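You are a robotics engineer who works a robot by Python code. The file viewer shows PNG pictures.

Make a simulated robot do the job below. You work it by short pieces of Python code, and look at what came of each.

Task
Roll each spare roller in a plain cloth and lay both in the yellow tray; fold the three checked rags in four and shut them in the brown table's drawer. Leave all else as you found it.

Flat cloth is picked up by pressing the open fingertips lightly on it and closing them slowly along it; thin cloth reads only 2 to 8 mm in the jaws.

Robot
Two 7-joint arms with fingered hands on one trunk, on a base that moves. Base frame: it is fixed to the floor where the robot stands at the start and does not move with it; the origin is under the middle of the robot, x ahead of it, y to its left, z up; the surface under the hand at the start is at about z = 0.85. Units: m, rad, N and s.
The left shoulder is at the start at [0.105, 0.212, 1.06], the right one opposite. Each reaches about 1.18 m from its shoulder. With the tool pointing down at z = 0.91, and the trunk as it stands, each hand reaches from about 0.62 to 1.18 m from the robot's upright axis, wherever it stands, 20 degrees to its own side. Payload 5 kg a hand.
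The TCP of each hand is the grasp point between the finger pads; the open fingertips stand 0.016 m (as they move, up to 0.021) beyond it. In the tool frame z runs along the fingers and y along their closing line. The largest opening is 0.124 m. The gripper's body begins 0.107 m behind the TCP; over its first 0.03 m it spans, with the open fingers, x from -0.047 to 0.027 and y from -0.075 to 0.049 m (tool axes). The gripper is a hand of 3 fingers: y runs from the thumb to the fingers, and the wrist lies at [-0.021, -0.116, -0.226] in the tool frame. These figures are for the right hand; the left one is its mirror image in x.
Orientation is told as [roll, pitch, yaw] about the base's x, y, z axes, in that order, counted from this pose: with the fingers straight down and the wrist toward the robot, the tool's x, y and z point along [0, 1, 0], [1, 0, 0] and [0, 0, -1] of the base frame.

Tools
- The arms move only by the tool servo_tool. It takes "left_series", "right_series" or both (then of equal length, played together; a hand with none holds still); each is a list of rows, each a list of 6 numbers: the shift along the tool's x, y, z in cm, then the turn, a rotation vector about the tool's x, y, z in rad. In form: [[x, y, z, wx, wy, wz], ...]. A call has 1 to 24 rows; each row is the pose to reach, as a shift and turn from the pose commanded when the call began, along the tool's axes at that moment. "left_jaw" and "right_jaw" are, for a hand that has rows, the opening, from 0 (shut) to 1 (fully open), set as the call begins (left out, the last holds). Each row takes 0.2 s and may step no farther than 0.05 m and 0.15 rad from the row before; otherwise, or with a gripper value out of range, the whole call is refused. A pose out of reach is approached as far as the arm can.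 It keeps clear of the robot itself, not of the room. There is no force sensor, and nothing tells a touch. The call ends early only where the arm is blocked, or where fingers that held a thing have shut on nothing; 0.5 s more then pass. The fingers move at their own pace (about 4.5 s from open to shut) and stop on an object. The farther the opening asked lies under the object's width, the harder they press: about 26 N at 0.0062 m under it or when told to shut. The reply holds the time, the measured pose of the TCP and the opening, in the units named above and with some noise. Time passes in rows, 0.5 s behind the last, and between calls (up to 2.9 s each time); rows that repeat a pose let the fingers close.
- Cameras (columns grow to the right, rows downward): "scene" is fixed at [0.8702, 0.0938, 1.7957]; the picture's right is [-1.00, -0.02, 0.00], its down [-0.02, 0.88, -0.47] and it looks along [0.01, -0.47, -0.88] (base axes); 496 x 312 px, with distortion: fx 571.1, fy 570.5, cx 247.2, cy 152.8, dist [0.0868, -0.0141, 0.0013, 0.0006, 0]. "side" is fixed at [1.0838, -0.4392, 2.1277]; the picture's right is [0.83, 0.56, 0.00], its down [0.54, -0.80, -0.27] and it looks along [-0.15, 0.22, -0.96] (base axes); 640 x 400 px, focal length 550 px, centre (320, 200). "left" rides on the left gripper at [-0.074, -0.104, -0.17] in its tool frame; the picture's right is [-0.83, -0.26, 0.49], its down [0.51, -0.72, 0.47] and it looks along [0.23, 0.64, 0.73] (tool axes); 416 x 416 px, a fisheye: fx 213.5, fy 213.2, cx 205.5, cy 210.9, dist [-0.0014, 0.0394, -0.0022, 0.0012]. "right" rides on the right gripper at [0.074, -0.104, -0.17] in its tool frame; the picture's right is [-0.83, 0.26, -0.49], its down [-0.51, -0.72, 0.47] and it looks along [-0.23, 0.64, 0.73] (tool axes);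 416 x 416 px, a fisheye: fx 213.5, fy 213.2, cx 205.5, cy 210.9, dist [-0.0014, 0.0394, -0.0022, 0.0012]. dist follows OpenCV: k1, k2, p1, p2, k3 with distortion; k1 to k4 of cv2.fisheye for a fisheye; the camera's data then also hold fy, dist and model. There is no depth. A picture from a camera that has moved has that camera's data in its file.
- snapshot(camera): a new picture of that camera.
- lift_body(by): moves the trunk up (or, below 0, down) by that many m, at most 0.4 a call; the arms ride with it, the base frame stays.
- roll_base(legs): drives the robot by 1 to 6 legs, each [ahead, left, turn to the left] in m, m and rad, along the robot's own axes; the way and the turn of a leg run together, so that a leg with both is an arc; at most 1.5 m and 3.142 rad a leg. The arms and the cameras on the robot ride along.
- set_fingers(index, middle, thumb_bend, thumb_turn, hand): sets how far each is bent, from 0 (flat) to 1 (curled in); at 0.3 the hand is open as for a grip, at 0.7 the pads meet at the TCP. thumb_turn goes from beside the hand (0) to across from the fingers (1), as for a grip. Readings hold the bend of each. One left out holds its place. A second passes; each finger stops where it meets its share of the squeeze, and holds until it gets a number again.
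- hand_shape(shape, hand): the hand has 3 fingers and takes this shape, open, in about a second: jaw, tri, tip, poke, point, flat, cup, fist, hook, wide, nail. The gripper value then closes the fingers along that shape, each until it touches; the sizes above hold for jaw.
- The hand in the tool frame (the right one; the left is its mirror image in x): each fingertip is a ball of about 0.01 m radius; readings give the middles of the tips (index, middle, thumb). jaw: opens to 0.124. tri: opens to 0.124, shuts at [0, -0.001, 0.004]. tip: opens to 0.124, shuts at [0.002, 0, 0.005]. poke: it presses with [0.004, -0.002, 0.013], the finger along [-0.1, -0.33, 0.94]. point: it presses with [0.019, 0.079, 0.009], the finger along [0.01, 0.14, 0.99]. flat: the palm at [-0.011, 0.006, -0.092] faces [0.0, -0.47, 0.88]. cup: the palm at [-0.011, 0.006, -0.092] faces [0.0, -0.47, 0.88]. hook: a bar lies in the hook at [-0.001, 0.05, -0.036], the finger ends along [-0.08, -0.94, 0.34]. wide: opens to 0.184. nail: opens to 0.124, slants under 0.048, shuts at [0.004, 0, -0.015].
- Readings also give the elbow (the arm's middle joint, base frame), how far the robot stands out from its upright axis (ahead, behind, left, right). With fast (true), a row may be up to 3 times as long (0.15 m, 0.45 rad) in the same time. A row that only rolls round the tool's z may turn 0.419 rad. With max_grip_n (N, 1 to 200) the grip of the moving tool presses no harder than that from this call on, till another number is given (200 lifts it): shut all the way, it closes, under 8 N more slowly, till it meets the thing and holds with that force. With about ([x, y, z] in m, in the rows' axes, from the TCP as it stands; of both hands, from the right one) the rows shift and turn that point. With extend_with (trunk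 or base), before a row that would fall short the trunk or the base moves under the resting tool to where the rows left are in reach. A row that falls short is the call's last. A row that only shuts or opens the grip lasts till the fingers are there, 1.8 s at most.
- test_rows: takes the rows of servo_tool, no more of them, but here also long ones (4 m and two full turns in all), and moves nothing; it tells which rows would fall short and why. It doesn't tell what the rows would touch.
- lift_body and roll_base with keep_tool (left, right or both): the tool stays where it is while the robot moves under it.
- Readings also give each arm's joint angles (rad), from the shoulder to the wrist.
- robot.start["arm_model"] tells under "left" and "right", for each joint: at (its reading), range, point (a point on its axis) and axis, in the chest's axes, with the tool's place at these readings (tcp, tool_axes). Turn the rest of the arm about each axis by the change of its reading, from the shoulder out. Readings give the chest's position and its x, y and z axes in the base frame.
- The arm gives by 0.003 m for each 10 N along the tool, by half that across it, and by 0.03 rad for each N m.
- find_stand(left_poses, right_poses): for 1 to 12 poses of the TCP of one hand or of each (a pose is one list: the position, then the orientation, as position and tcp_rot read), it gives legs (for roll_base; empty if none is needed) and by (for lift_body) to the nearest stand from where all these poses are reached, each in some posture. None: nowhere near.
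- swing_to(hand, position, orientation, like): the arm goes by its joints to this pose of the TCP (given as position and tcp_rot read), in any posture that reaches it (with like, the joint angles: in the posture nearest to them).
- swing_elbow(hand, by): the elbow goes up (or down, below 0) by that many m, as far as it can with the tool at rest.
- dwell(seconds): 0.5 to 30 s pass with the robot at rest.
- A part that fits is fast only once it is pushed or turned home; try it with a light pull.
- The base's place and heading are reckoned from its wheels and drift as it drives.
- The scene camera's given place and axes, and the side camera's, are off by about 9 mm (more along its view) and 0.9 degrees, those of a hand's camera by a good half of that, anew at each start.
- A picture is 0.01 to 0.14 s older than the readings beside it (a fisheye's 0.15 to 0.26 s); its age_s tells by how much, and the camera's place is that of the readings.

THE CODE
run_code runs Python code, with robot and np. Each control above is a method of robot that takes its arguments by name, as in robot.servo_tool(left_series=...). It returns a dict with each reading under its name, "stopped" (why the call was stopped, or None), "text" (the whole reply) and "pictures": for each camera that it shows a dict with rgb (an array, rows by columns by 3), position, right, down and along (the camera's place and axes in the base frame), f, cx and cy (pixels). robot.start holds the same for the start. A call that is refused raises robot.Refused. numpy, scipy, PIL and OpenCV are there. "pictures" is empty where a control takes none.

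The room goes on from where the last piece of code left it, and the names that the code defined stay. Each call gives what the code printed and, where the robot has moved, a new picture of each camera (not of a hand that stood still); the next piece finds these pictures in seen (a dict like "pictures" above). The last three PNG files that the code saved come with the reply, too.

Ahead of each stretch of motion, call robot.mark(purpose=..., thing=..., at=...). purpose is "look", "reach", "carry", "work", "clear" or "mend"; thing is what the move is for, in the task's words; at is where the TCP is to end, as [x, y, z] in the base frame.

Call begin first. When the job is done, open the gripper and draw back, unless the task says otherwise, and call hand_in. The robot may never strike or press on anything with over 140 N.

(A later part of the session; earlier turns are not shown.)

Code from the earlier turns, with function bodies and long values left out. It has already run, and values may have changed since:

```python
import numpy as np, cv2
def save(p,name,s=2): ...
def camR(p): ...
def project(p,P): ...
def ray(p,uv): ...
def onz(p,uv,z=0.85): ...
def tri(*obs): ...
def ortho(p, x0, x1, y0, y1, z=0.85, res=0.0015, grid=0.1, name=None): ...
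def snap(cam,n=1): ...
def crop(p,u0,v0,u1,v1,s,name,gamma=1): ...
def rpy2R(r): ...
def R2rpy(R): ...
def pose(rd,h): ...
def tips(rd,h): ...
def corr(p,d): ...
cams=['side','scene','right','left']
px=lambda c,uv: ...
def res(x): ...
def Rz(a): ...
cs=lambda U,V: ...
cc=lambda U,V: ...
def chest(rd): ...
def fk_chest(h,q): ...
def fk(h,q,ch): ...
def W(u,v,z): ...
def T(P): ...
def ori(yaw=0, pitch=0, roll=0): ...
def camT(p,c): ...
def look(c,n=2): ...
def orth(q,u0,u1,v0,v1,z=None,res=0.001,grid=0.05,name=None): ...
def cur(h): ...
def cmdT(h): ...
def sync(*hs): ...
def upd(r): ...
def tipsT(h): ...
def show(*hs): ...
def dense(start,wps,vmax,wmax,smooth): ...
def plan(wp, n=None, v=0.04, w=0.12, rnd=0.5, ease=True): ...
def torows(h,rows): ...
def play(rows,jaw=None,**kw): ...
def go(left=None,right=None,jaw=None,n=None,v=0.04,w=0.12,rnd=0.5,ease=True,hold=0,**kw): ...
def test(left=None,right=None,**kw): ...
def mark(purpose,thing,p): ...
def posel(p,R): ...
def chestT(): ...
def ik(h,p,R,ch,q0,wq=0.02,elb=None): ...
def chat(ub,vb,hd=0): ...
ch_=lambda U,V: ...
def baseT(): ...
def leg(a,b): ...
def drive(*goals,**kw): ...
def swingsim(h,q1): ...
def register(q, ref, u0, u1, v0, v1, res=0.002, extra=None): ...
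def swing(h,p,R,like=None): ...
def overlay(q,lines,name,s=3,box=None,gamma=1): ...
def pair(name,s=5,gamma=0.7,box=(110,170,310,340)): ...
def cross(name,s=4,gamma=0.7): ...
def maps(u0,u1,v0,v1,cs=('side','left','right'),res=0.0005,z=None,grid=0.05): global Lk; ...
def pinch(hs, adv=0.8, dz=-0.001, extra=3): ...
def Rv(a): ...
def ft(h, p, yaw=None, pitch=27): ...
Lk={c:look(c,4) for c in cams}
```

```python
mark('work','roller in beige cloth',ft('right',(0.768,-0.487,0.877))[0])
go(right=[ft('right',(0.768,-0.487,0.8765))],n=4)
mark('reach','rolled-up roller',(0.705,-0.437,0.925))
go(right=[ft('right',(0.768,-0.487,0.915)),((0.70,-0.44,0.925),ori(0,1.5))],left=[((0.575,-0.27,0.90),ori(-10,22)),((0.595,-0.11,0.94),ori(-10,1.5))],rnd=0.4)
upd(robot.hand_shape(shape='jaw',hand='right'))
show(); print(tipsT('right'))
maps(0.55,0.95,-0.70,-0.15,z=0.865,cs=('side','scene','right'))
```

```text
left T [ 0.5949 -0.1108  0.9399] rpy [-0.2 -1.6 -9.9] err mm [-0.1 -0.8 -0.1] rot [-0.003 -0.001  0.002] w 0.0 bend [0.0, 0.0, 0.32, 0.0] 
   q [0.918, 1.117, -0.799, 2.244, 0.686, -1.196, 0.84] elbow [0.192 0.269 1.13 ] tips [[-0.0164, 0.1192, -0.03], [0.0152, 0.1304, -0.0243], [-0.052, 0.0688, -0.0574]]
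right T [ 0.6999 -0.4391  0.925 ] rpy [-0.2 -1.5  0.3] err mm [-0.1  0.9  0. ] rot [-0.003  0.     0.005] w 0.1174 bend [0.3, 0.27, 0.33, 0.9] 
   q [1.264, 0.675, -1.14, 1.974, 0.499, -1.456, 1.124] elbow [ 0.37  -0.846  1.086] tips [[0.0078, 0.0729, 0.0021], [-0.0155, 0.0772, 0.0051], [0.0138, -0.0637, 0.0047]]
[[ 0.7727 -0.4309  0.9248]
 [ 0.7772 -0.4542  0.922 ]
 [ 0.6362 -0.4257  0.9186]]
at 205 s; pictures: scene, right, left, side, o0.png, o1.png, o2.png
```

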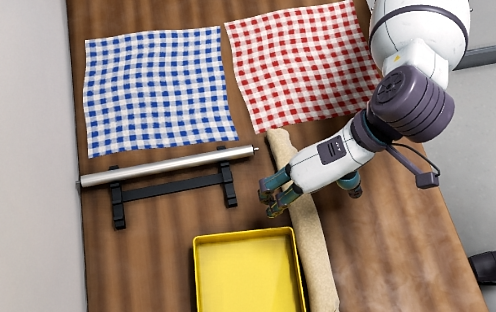

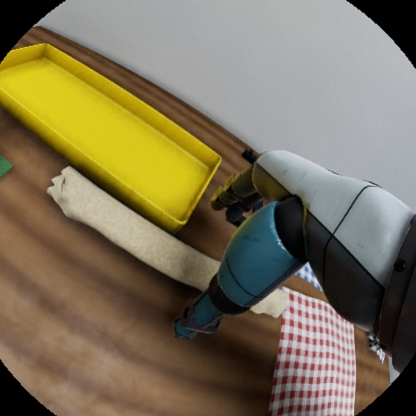

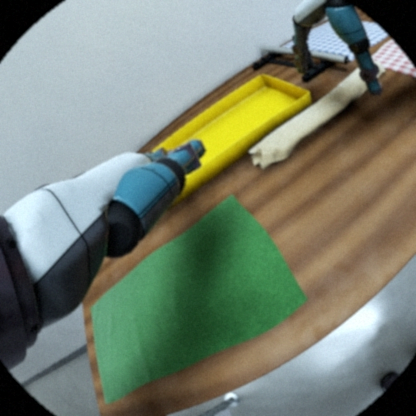

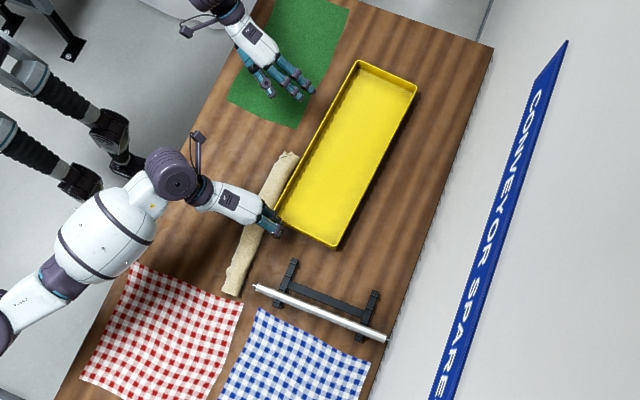

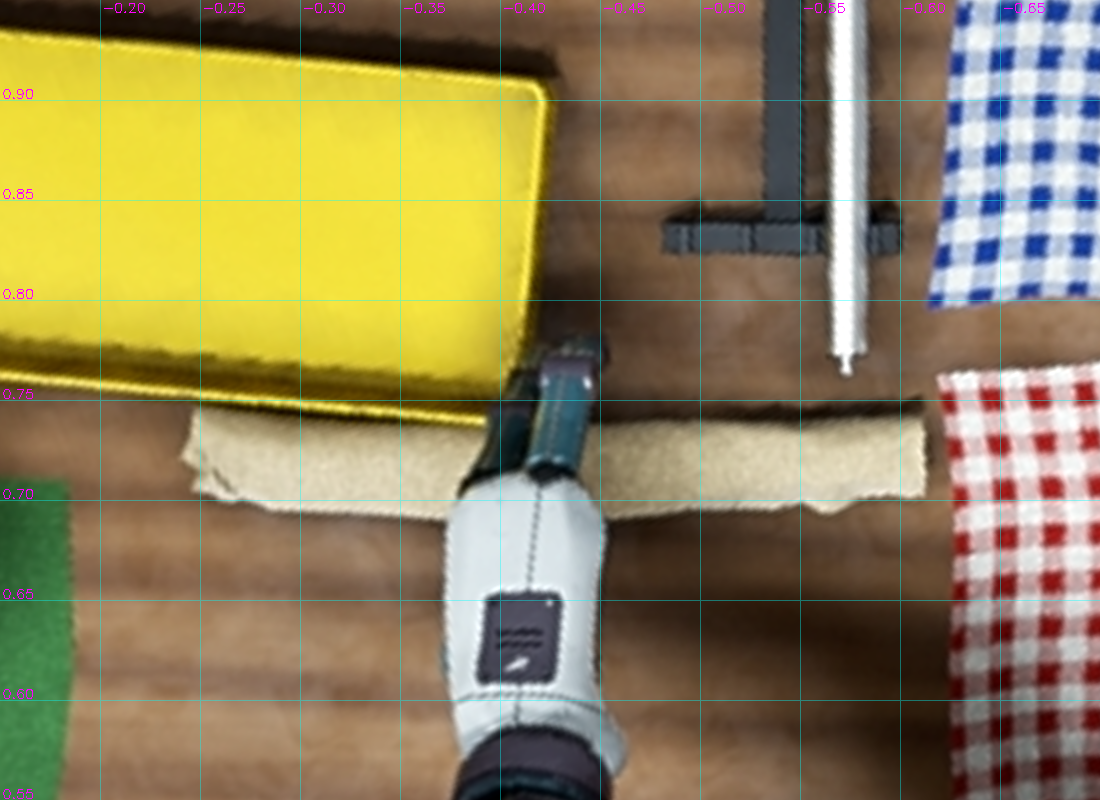

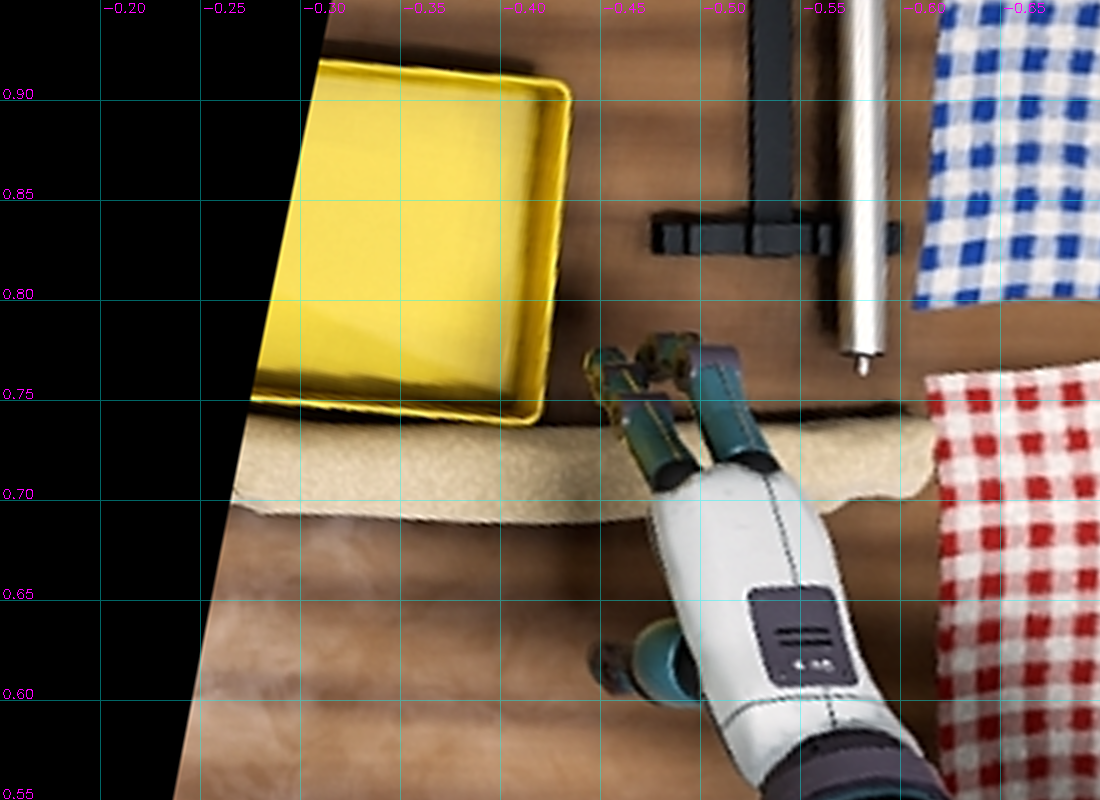

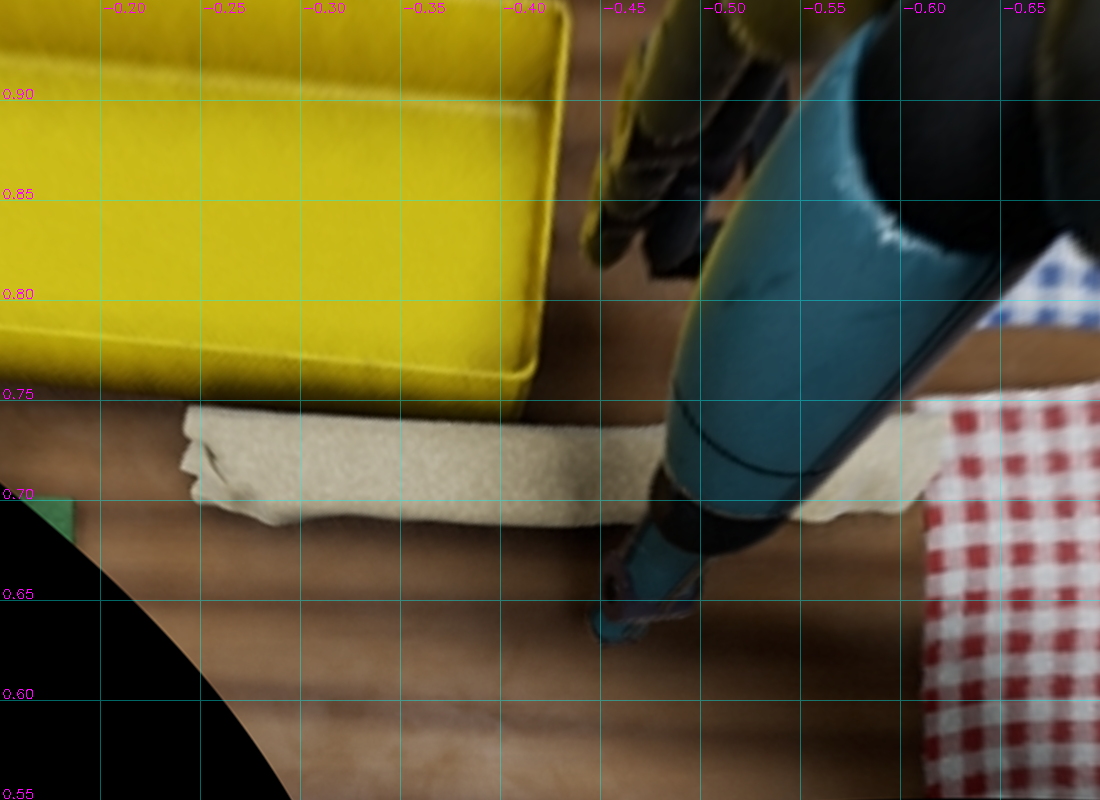

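```python
Rg=ori(0,1.5)
mark('reach','rolled-up roller',(0.718,-0.44,0.868))
go(right=[((0.709,-0.440,0.895),Rg),((0.709,-0.440,0.8705),Rg)],jaw=0.072,n=9)
show('right')
go(right=[((0.718,-0.440,0.8675),Rg)],jaw=0.0,n=7,ease=False,hold=3)
show('right')
mark('carry','rolled-up roller',(0.714,-0.44,0.895))
go(right=[((0.714,-0.440,0.895),Rg)],n=4)
show('right')
Lk={c:look(c,2) for c in cams}
crop(Lk['right'],20,120,330,380,3.5,'a.png',0.8); crop(Lk['left'],220,20,416,200,5,'b.png',0.8)
```

```text
right T [ 0.7097 -0.439   0.8702] rpy [-0.2 -1.5  0.2] err mm [ 0.7  1.  -0.3] rot [-0.003  0.     0.003] w 0.0722 bend [0.47, 0.47, 0.46, 0.99] 
   q [1.213, 0.66, -1.171, 1.899, 0.438, -1.368, 1.129] elbow [ 0.361 -0.839  1.066] tips [[0.0085, 0.0449, 0.0051], [-0.0152, 0.0446, 0.0047], [-0.0004, -0.0468, 0.0042]]
right T [ 0.7189 -0.4382  0.8699] rpy [-0.1 -1.4  0.2] err mm [0.9 1.8 2.4] rot [-0.002  0.002  0.003] w 0.0122 bend [0.65, 0.66, 0.61, 1.0] 
   q [1.22, 0.651, -1.168, 1.873, 0.445, -1.358, 1.117] elbow [ 0.364 -0.836  1.066] tips [[0.0078, 0.0145, 0.0063], [-0.016, 0.0141, 0.0053], [0.0, -0.028, 0.0047]]
right T [ 0.7146 -0.4394  0.8947] rpy [-0.3 -1.5  0.2] err mm [ 0.6  0.6 -0.3] rot [-0.005  0.     0.003] w 0.0074 bend [0.66, 0.67, 0.66, 1.0] 
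   q [1.246, 0.661, -1.161, 1.911, 0.471, -1.398, 1.119] elbow [ 0.369 -0.841  1.077] tips [[0.005, 0.0127, 0.006], [-0.0136, 0.013, 0.0059], [-0.0021, -0.0267, 0.0054]]
at 212 s; pictures: scene, right, side, a.png, b.png
```

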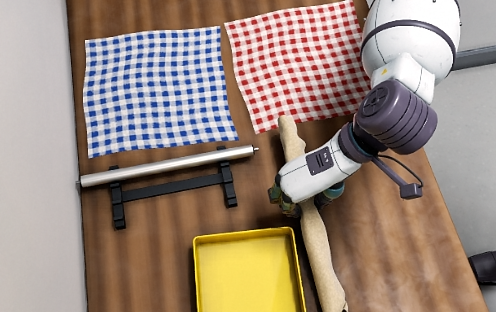

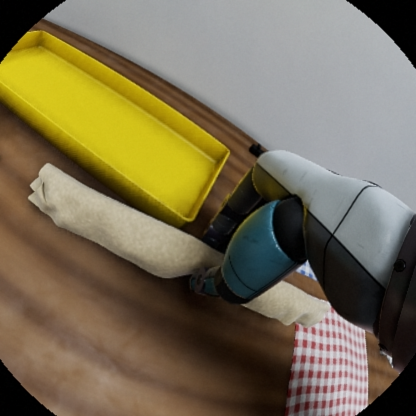

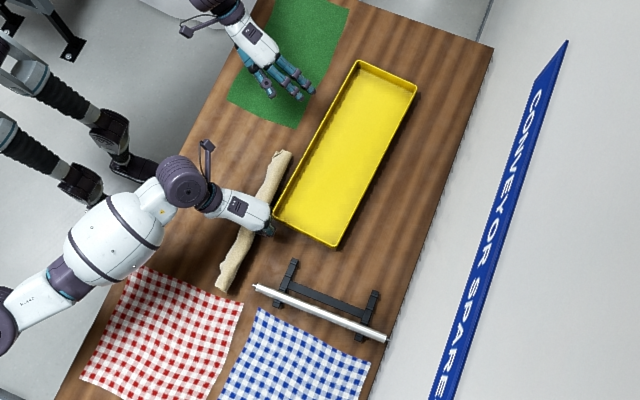

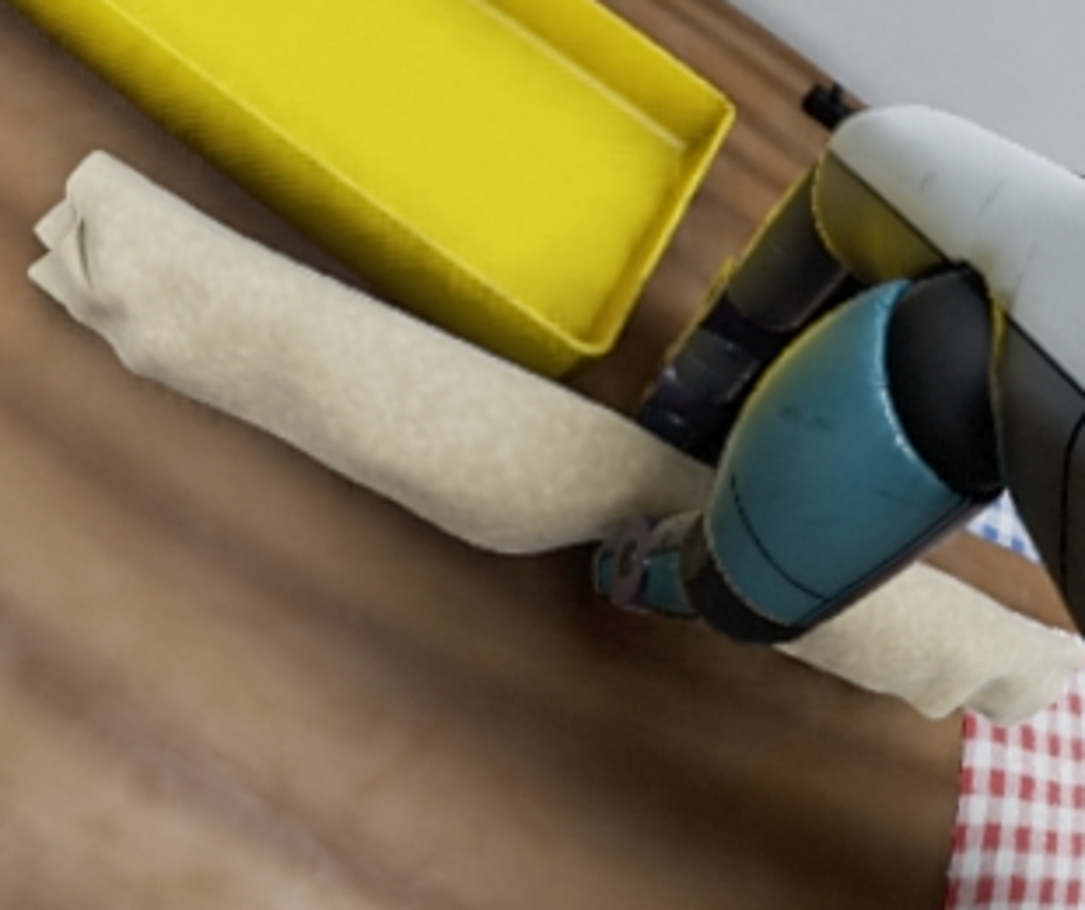

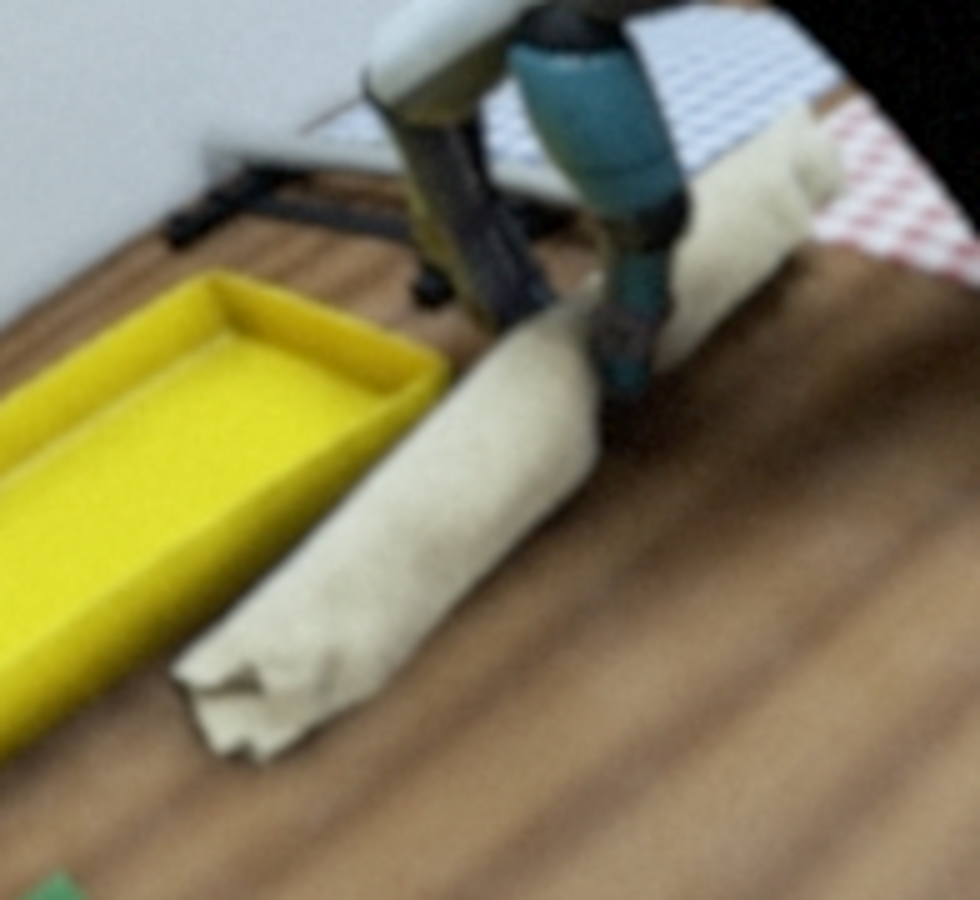

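```python
mark('mend','rolled-up roller',(0.683,-0.44,0.8695))
go(right=[((0.700,-0.440,0.879),Rg),((0.683,-0.440,0.8698),Rg)],n=5)
upd(robot.hand_shape(shape='jaw',hand='left'))
show()
maps(0.55,0.95,-0.70,-0.15,z=0.865,cs=('side','scene','right'))
```

```text
left T [ 0.5948 -0.1107  0.9398] rpy [ -0.2  -1.6 -10. ] err mm [-0.2 -0.7 -0.2] rot [-0.003 -0.001 -0.   ] w 0.1179 bend [0.29, 0.28, 0.32, 0.88] 
   q [0.918, 1.117, -0.798, 2.244, 0.688, -1.196, 0.838] elbow [0.192 0.269 1.13 ] tips [[-0.0089, 0.0733, 0.0035], [0.0159, 0.0773, 0.0055], [-0.0124, -0.0646, 0.0044]]
right T [ 0.6832 -0.439   0.87  ] rpy [-0.1 -1.4  0.2] err mm [0.2 1.  0.2] rot [-0.002  0.002  0.003] w 0.0072 bend [0.66, 0.67, 0.66, 1.0] 
   q [1.197, 0.686, -1.182, 1.967, 0.422, -1.396, 1.164] elbow [ 0.352 -0.85   1.065] tips [[0.004, 0.0129, 0.0057], [-0.0161, 0.0133, 0.0053], [-0.0009, -0.0276, 0.0051]]
at 215 s; pictures: scene, right, left, side, o0.png, o1.png, o2.png
```

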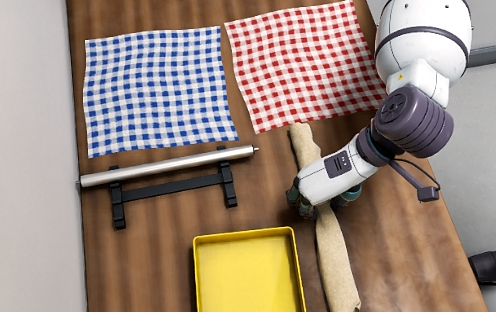

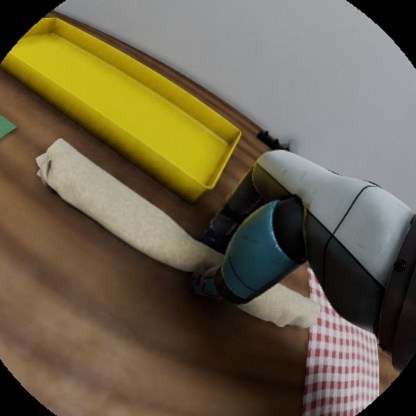

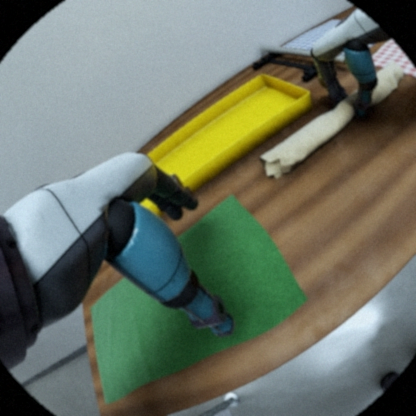

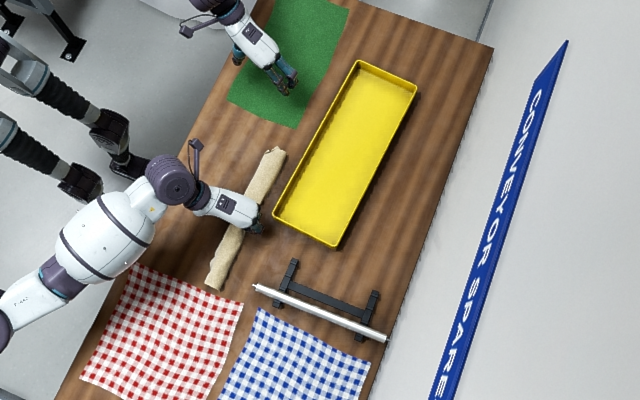

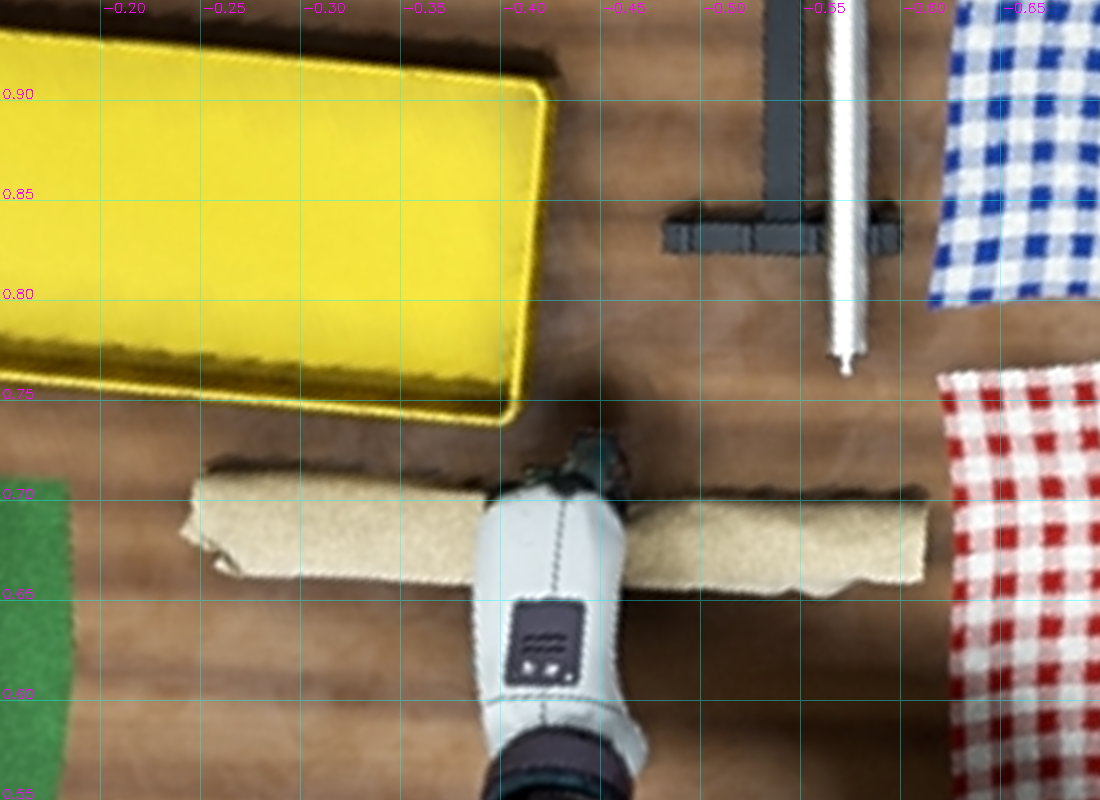

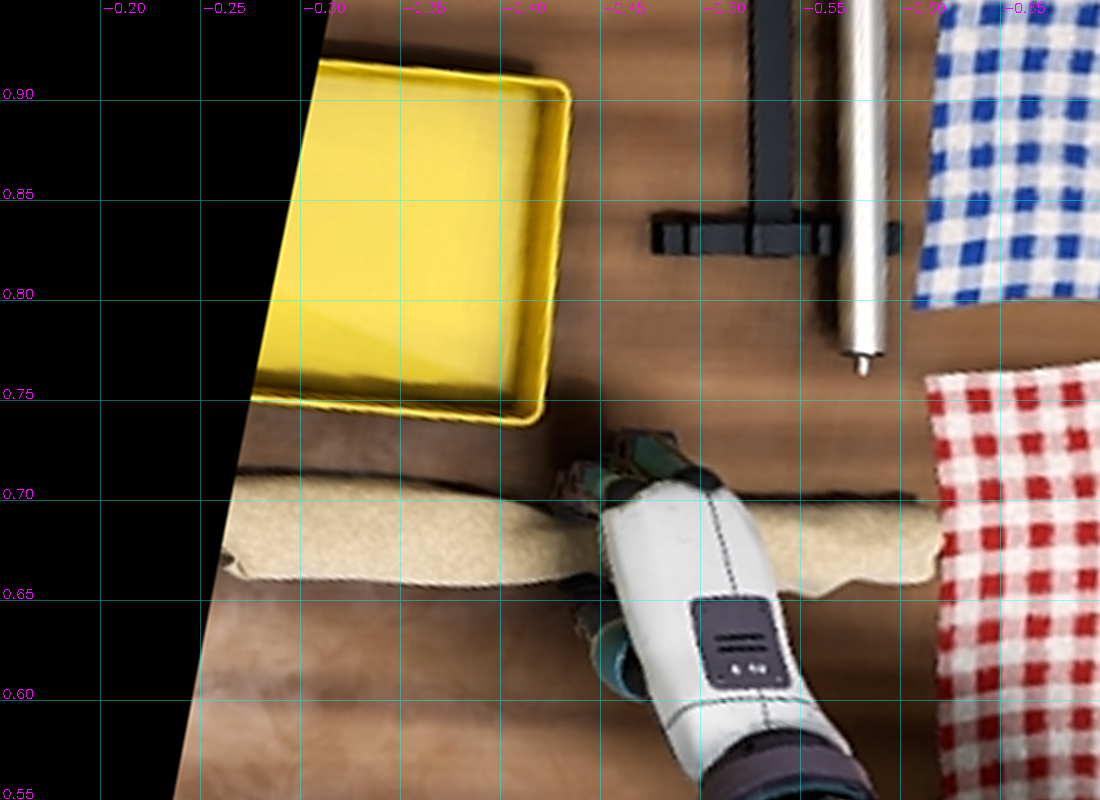

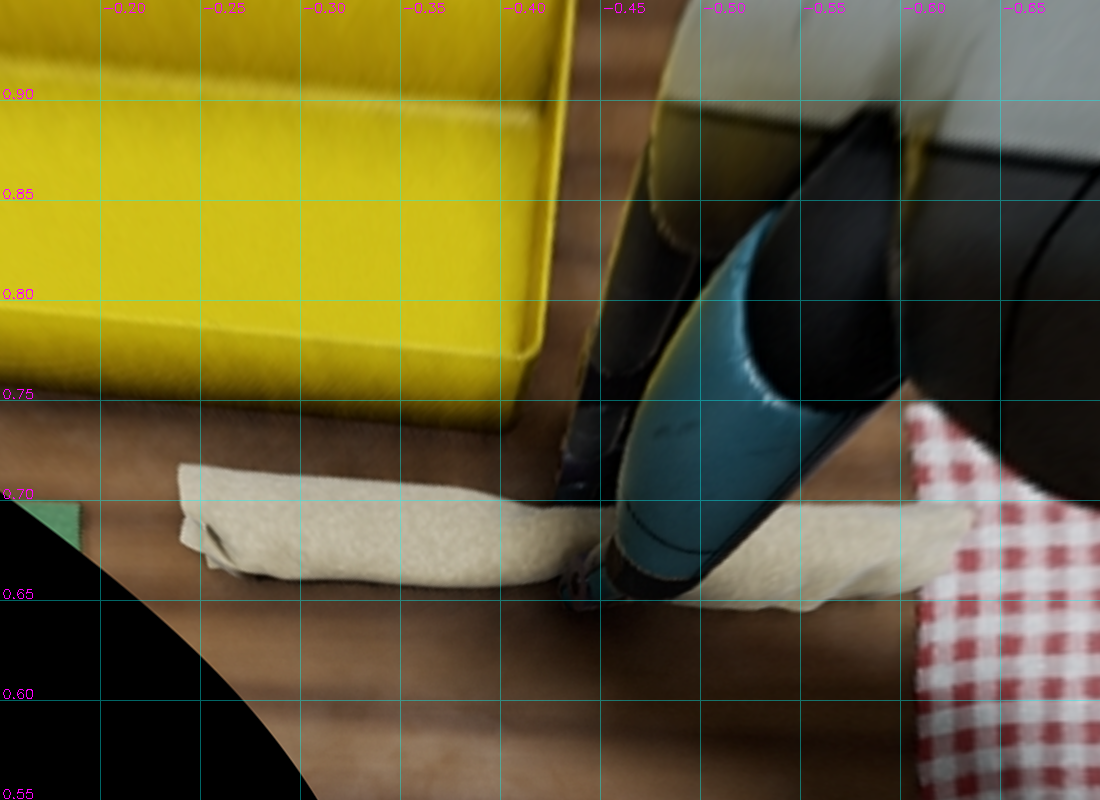

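```python
RgL=ori(-2,1.5); RgR=ori(-1,1.5)
mark('mend','rolled-up roller',(0.68,-0.42,0.869))
go(left=[((0.62,-0.16,0.935),ori(-7,1.5))],right=[((0.681,-0.440,0.872),Rg)],jaw=0.066,n=6,ease=False)
go(left=[((0.66,-0.25,0.925),RgL),((0.686,-0.315,0.905),RgL),((0.686,-0.315,0.872),RgL)],right=[((0.676,-0.47,0.882),RgR),((0.673,-0.525,0.882),RgR),((0.673,-0.525,0.8705),RgR)],v=0.03,rnd=0.3)
show()
go(left=[((0.688,-0.315,0.869),RgL)],right=[((0.675,-0.525,0.8675),RgR)],jaw=0.0,n=6,ease=False,hold=4)
show()
mark('carry','rolled-up roller',(0.68,-0.42,0.90))
go(left=[((0.688,-0.315,0.9015),RgL)],right=[((0.675,-0.525,0.90),RgR)],n=4)
show()
Lk={c:look(c,2) for c in cams}
crop(Lk['right'],20,120,350,380,3,'a.png',0.8); crop(Lk['left'],66,120,396,380,3,'b.png',0.8)
```

```text
left T [ 0.6861 -0.3155  0.8722] rpy [-0.1 -1.4 -1.9] err mm [ 0.1 -0.5  0.2] rot [-0.002  0.002  0.002] w 0.0655 bend [0.49, 0.49, 0.49, 1.0] 
   q [1.061, 0.562, -1.004, 1.939, 0.346, -1.459, 1.009] elbow [0.337 0.081 1.008] tips [[-0.0094, 0.0419, 0.0046], [0.0154, 0.0429, 0.0056], [-0.0007, -0.044, 0.0045]]
right T [ 0.6734 -0.5243  0.8708] rpy [-0.2 -1.5 -0.8] err mm [0.4 0.7 0.3] rot [-0.004  0.     0.004] w 0.0657 bend [0.49, 0.49, 0.49, 1.0] 
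   q [1.161, 0.853, -1.147, 2.019, 0.469, -1.302, 1.136] elbow [ 0.305 -0.911  1.092] tips [[0.0077, 0.0432, 0.0047], [-0.0159, 0.043, 0.0045], [0.0002, -0.0439, 0.004]]
left T [ 0.6868 -0.3154  0.8716] rpy [-0.2 -1.3 -2. ] err mm [-1.2 -0.4  2.6] rot [-0.004  0.004  0.   ] w 0.0137 bend [0.65, 0.66, 0.63, 1.0] 
   q [1.061, 0.56, -1.004, 1.932, 0.351, -1.456, 1.005] elbow [0.337 0.079 1.008] tips [[-0.0072, 0.0162, 0.0051], [0.0149, 0.0162, 0.0057], [0.0005, -0.0241, 0.0036]]
right T [ 0.6742 -0.5238  0.87  ] rpy [-0.1 -1.6 -0.9] err mm [-0.8  1.2  2.5] rot [-0.002 -0.002  0.002] w 0.0117 bend [0.65, 0.67, 0.63, 1.0] 
   q [1.159, 0.85, -1.145, 2.014, 0.468, -1.299, 1.136] elbow [ 0.305 -0.91   1.091] tips [[0.007, 0.0159, 0.0061], [-0.0152, 0.0157, 0.0046], [0.0006, -0.0237, 0.0041]]
left T [ 0.6879 -0.3156  0.9016] rpy [-0.1 -1.3 -2. ] err mm [-0.1 -0.6  0.1] rot [-0.002  0.004  0.   ] w 0.0133 bend [0.66, 0.66, 0.63, 1.0] 
   q [1.096, 0.562, -0.988, 1.963, 0.386, -1.506, 1.002] elbow [0.347 0.08  1.019] tips [[-0.0072, 0.0162, 0.0051], [0.0167, 0.0157, 0.005], [0.0005, -0.0241, 0.0036]]
right T [ 0.6759 -0.5237  0.8999] rpy [-0.1 -1.6 -0.9] err mm [ 0.9  1.3 -0.1] rot [-0.002 -0.002  0.002] w 0.0113 bend [0.65, 0.67, 0.63, 1.0] 
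   q [1.187, 0.857, -1.119, 2.046, 0.508, -1.346, 1.121] elbow [ 0.311 -0.913  1.099] tips [[0.007, 0.0159, 0.0061], [-0.0152, 0.0157, 0.0046], [0.0006, -0.0237, 0.0041]]
at 225 s; pictures: scene, right, left, side, a.png, b.png
```

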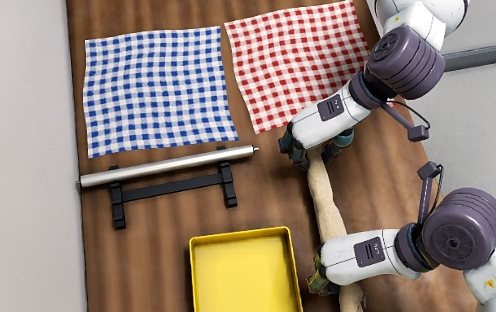

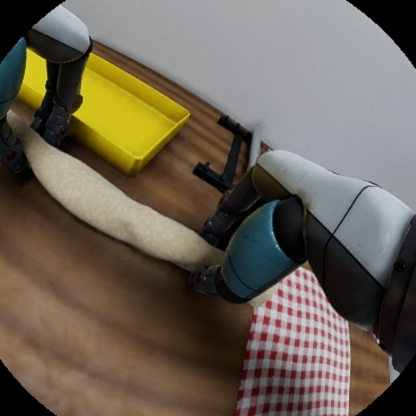

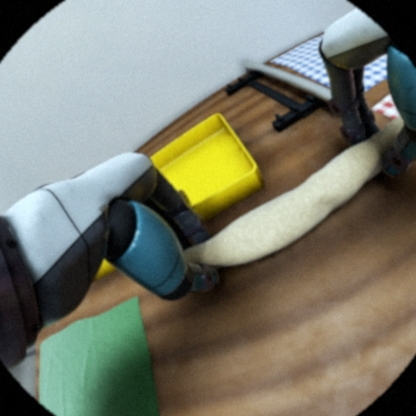

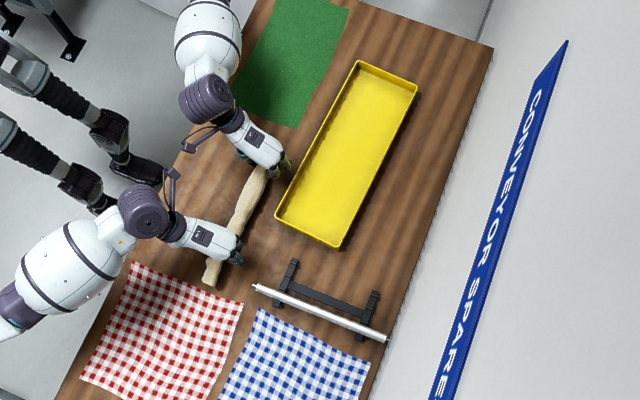

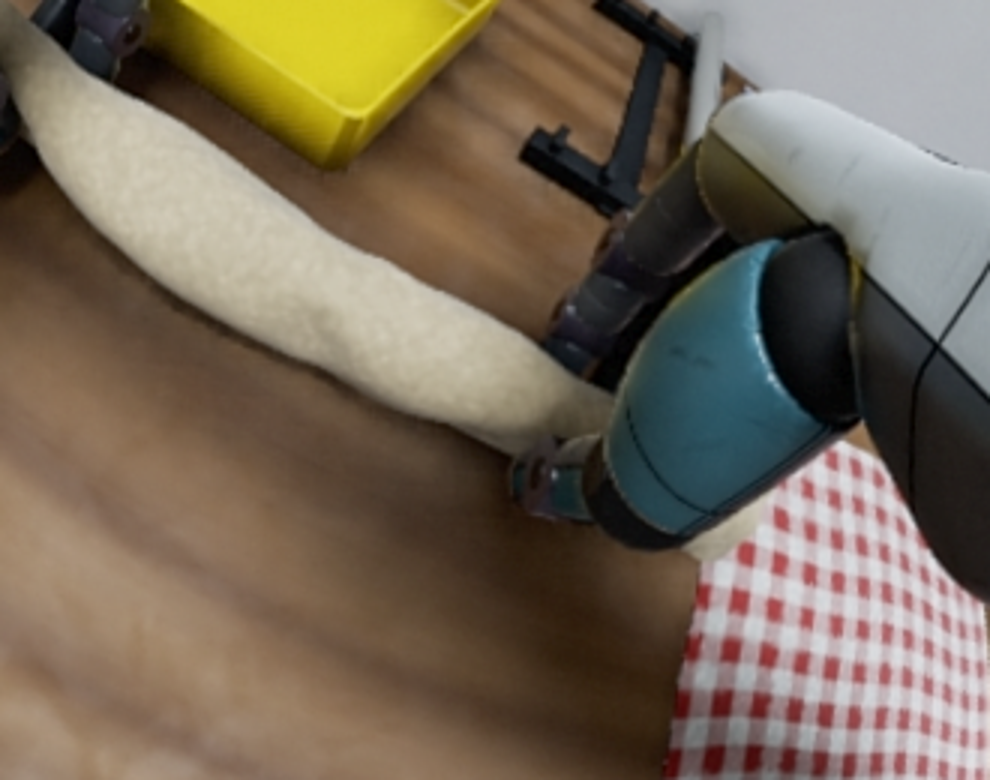

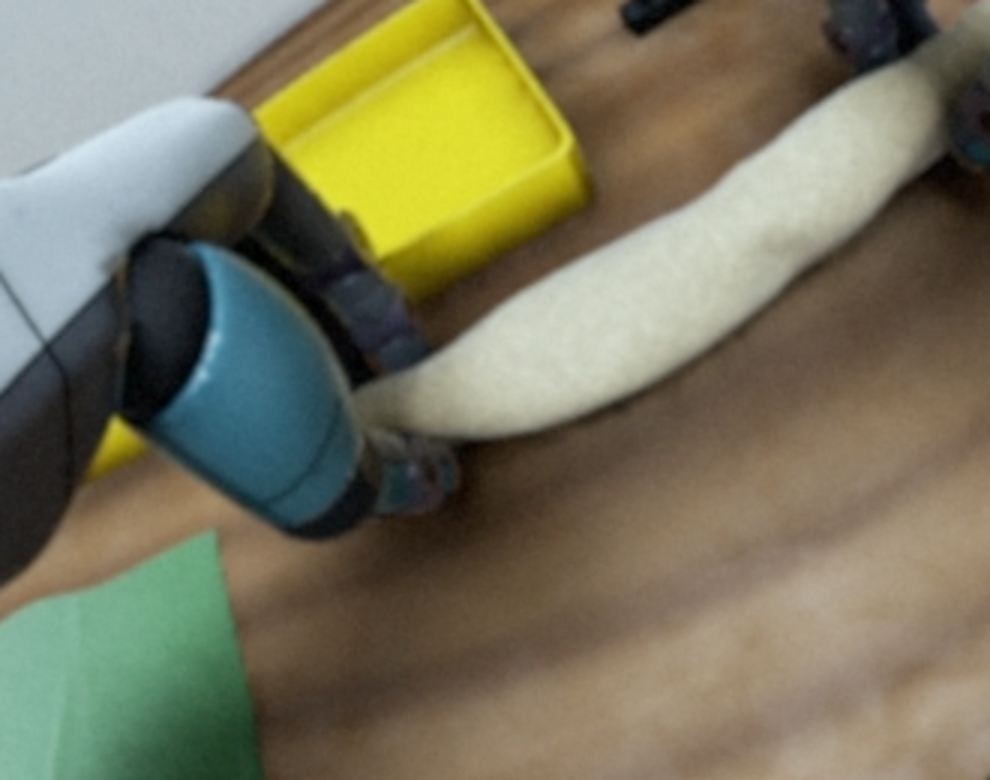

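```python
orth(Lk['side'],0.6,1.0,-0.65,0.1,z=0.889,res=0.00075,name='o0.png')
pL,RL_=cmdT('left'); pR,RR_=cmdT('right'); C0=(pL+pR)/2
def both(c,dy):
    Q=Rz(np.radians(dy)); c=np.array(c)
    return (c+Q@(pL-C0),Q@RL_),(c+Q@(pR-C0),Q@RR_)
print(C0,np.degrees(np.arctan2(-(pL-pR)[0],(pL-pR)[1])))
wps=[both((0.69,-0.41,0.94),0),both((0.80,-0.27,0.945),-2),both((0.885,-0.19,0.93),-3),both((0.878,-0.19,0.876),-3)]
r=test(left=[w[0] for w in wps],right=[w[1] for w in wps])
```

```text
[ 0.6815 -0.42    0.9008] -3.542361192193676
12 rows: every row is in reach
left fingertips at the last pose, as now bent (base frame): [[0.907, 0.097, 0.872], [0.904, 0.12, 0.872], [0.866, 0.1, 0.872]]
right fingertips at the last pose, as now bent (base frame): [[0.925, -0.097, 0.869], [0.927, -0.119, 0.87], [0.886, -0.109, 0.87]]
at 225 s; pictures: scene, side, o0.png
```

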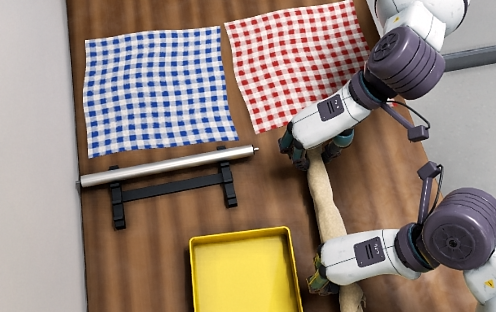

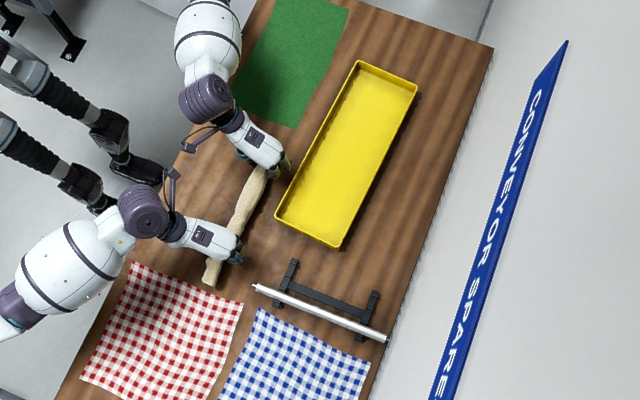

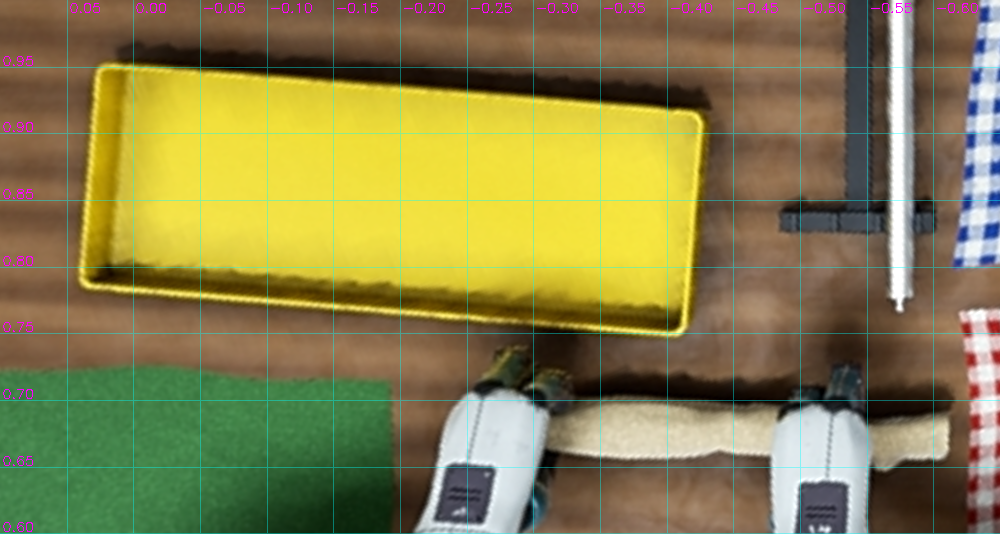

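```python
def both(c,dy,pt=0):
    Q=Rz(np.radians(dy))@Rv(-pt); c=np.array(c)
    return (c+Rz(np.radians(dy))@(pL-C0),Q@RL_),(c+Rz(np.radians(dy))@(pR-C0),Q@RR_)
mark('carry','rolled-up roller',(0.877,-0.19,0.881))
wps=[both((0.69,-0.41,0.945),0),both((0.80,-0.26,0.95),-2,7),both((0.884,-0.19,0.935),-3,13),both((0.884,-0.19,0.90),-3,13),both((0.876,-0.19,0.8815),-3,13)]
go(left=[w[0] for w in wps],right=[w[1] for w in wps],v=0.028)
show()
maps(0.7,1.0,-0.5,0.1,z=0.87,cs=('side','right','left'),res=0.0006)
```

```text
left T [ 0.8879 -0.0854  0.8822] rpy [  0.3 -14.5  -4.9] err mm [-0.1  0.1 -0. ] rot [-0.003  0.     0.002] w 0.0131 bend [0.66, 0.66, 0.63, 1.0] 
   q [1.121, 0.723, -0.846, 1.492, 0.525, -0.852, 0.611] elbow [0.326 0.147 1.06 ] tips [[-0.0075, 0.014, 0.0049], [0.0167, 0.0157, 0.005], [0.0005, -0.0241, 0.0036]]
right T [ 0.8641 -0.293   0.8804] rpy [  0.3 -14.4  -3.8] err mm [ 0.1  1.5 -0.3] rot [0.001 0.002 0.004] w 0.0113 bend [0.64, 0.67, 0.63, 1.0] 
   q [1.34, 0.279, -1.248, 1.429, 0.176, -1.248, 1.236] elbow [ 0.448 -0.672  1.067] tips [[0.007, 0.0159, 0.0061], [-0.0152, 0.0157, 0.0046], [0.0006, -0.0237, 0.0041]]
at 230 s; pictures: scene, right, left, side, o0.png, o1.png, o2.png
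```

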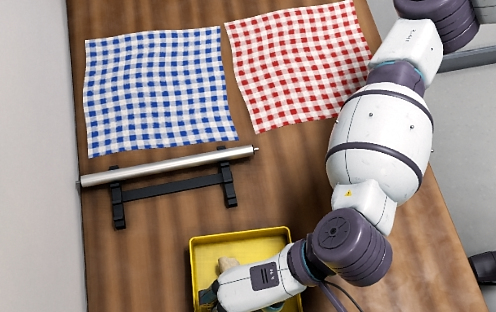

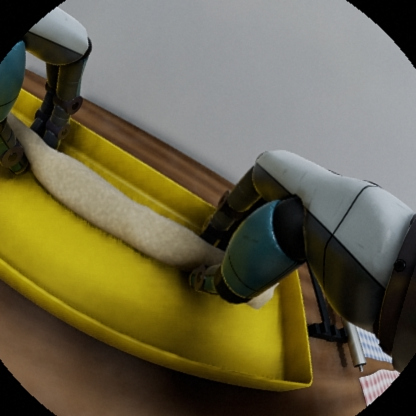

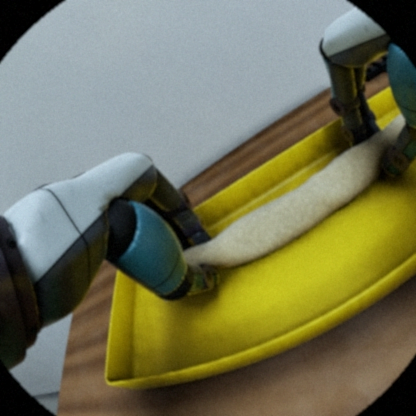

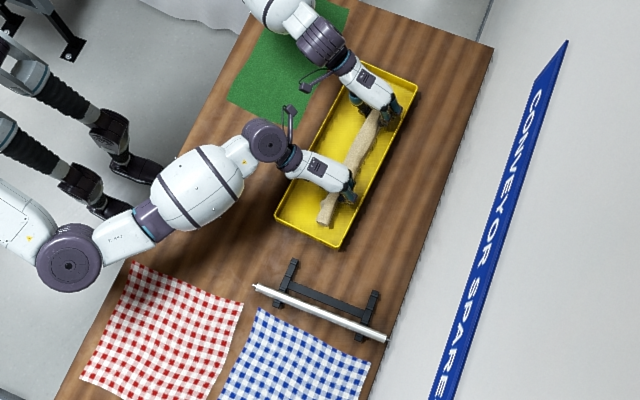

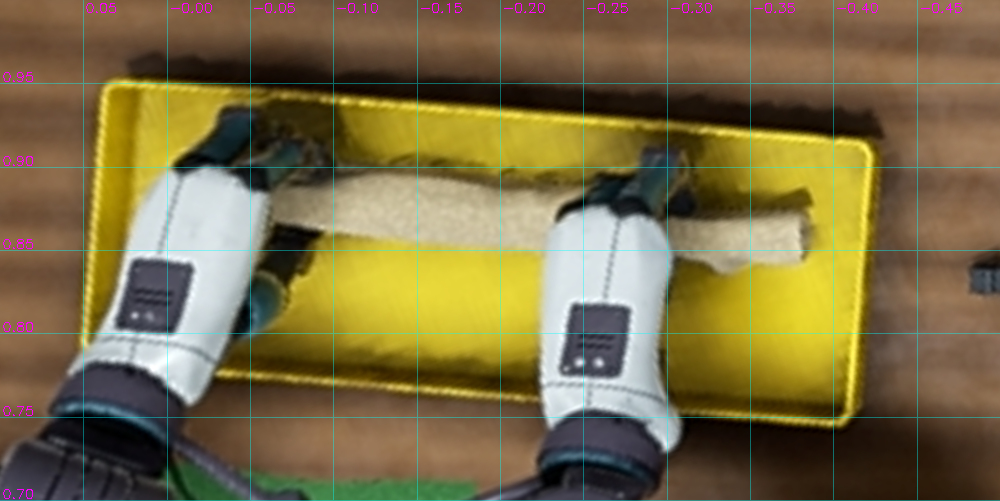

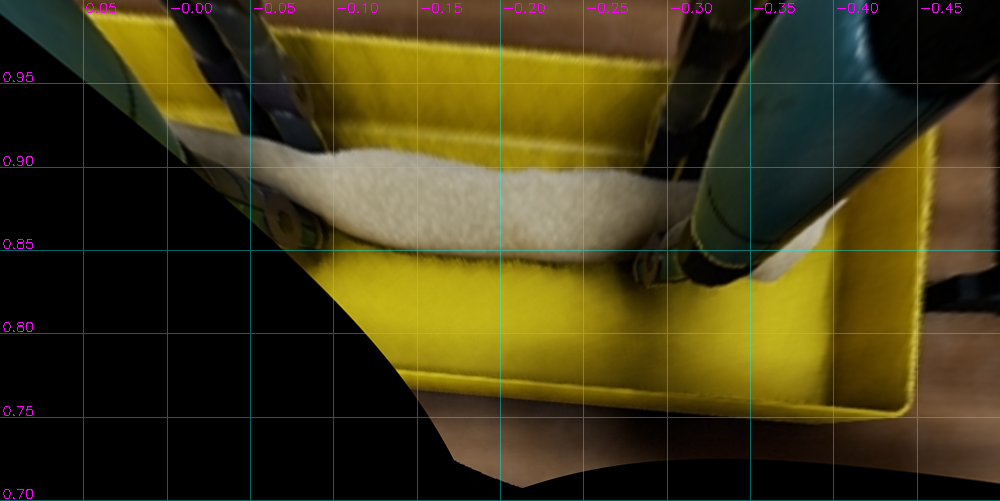

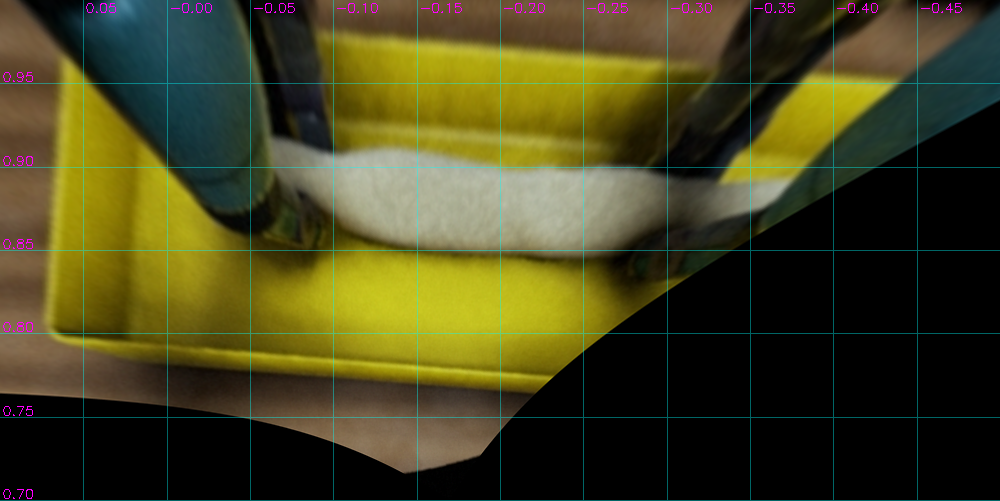

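```python
mark('clear','rolled-up roller',(0.86,-0.19,0.94))
w=both((0.876,-0.19,0.879),-3,13)
go(left=[w[0]],right=[w[1]],jaw=0.044,n=4,ease=False,hold=1)
w=both((0.864,-0.19,0.935),-3,11)
go(left=[w[0]],right=[w[1]],n=3)
L=[((0.78,-0.11,0.955),ori(-5,5)),((0.615,-0.157,0.91),ori(-5,1))]
R=[((0.87,-0.42,0.965),ori(35,5)),((0.927,-0.571,0.94),ori(90,0))]
r=test(left=L,right=R)
if 'fall short' not in r['text']:
    mark('reach','green cloth',(0.615,-0.157,0.91))
    go(left=L,right=R,jaw={'left':0.124,'right':0.04},w=0.14)
show()
maps(0.45,1.1,-0.7,0.25,z=0.855,cs=('side','right','left'),res=0.0009)
```

```text
16 rows: every row is in reach
left fingertips at the last pose, as now bent (base frame): [[0.668, -0.028, 0.905], [0.664, -0.005, 0.905], [0.603, -0.028, 0.906]]
right fingertips at the last pose, as now bent (base frame): [[1.012, -0.334, 0.936], [1.035, -0.329, 0.935], [1.033, -0.396, 0.936]]
left T [ 0.6148 -0.1574  0.9098] rpy [-0.4 -0.9 -4.8] err mm [-0.2 -0.4 -0.2] rot [-0.007  0.002  0.003] w 0.1229 bend [0.31, 0.3, 0.3, 0.97] 
   q [0.955, 0.962, -0.874, 2.189, 0.555, -1.314, 0.946] elbow [0.233 0.228 1.083] tips [[-0.0087, 0.0685, 0.0048], [0.0166, 0.0711, 0.0047], [-0.0002, -0.0711, 0.0018]]
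right T [ 0.9272 -0.5696  0.9399] rpy [-0.2  0.3 90. ] err mm [ 0.2  1.4 -0.1] rot [-0.005 -0.003  0.001] w 0.0403 bend [0.57, 0.57, 0.57, 1.0] 
   q [1.679, 0.264, -1.08, 0.33, 1.74, -1.484, -1.595] elbow [ 0.508 -0.666  1.219] tips [[0.0085, 0.0301, 0.0046], [-0.0159, 0.0291, 0.0033], [-0.0003, -0.031, 0.0025]]
at 237 s; pictures: scene, right, left, side, o0.png, o1.png, o2.png
```

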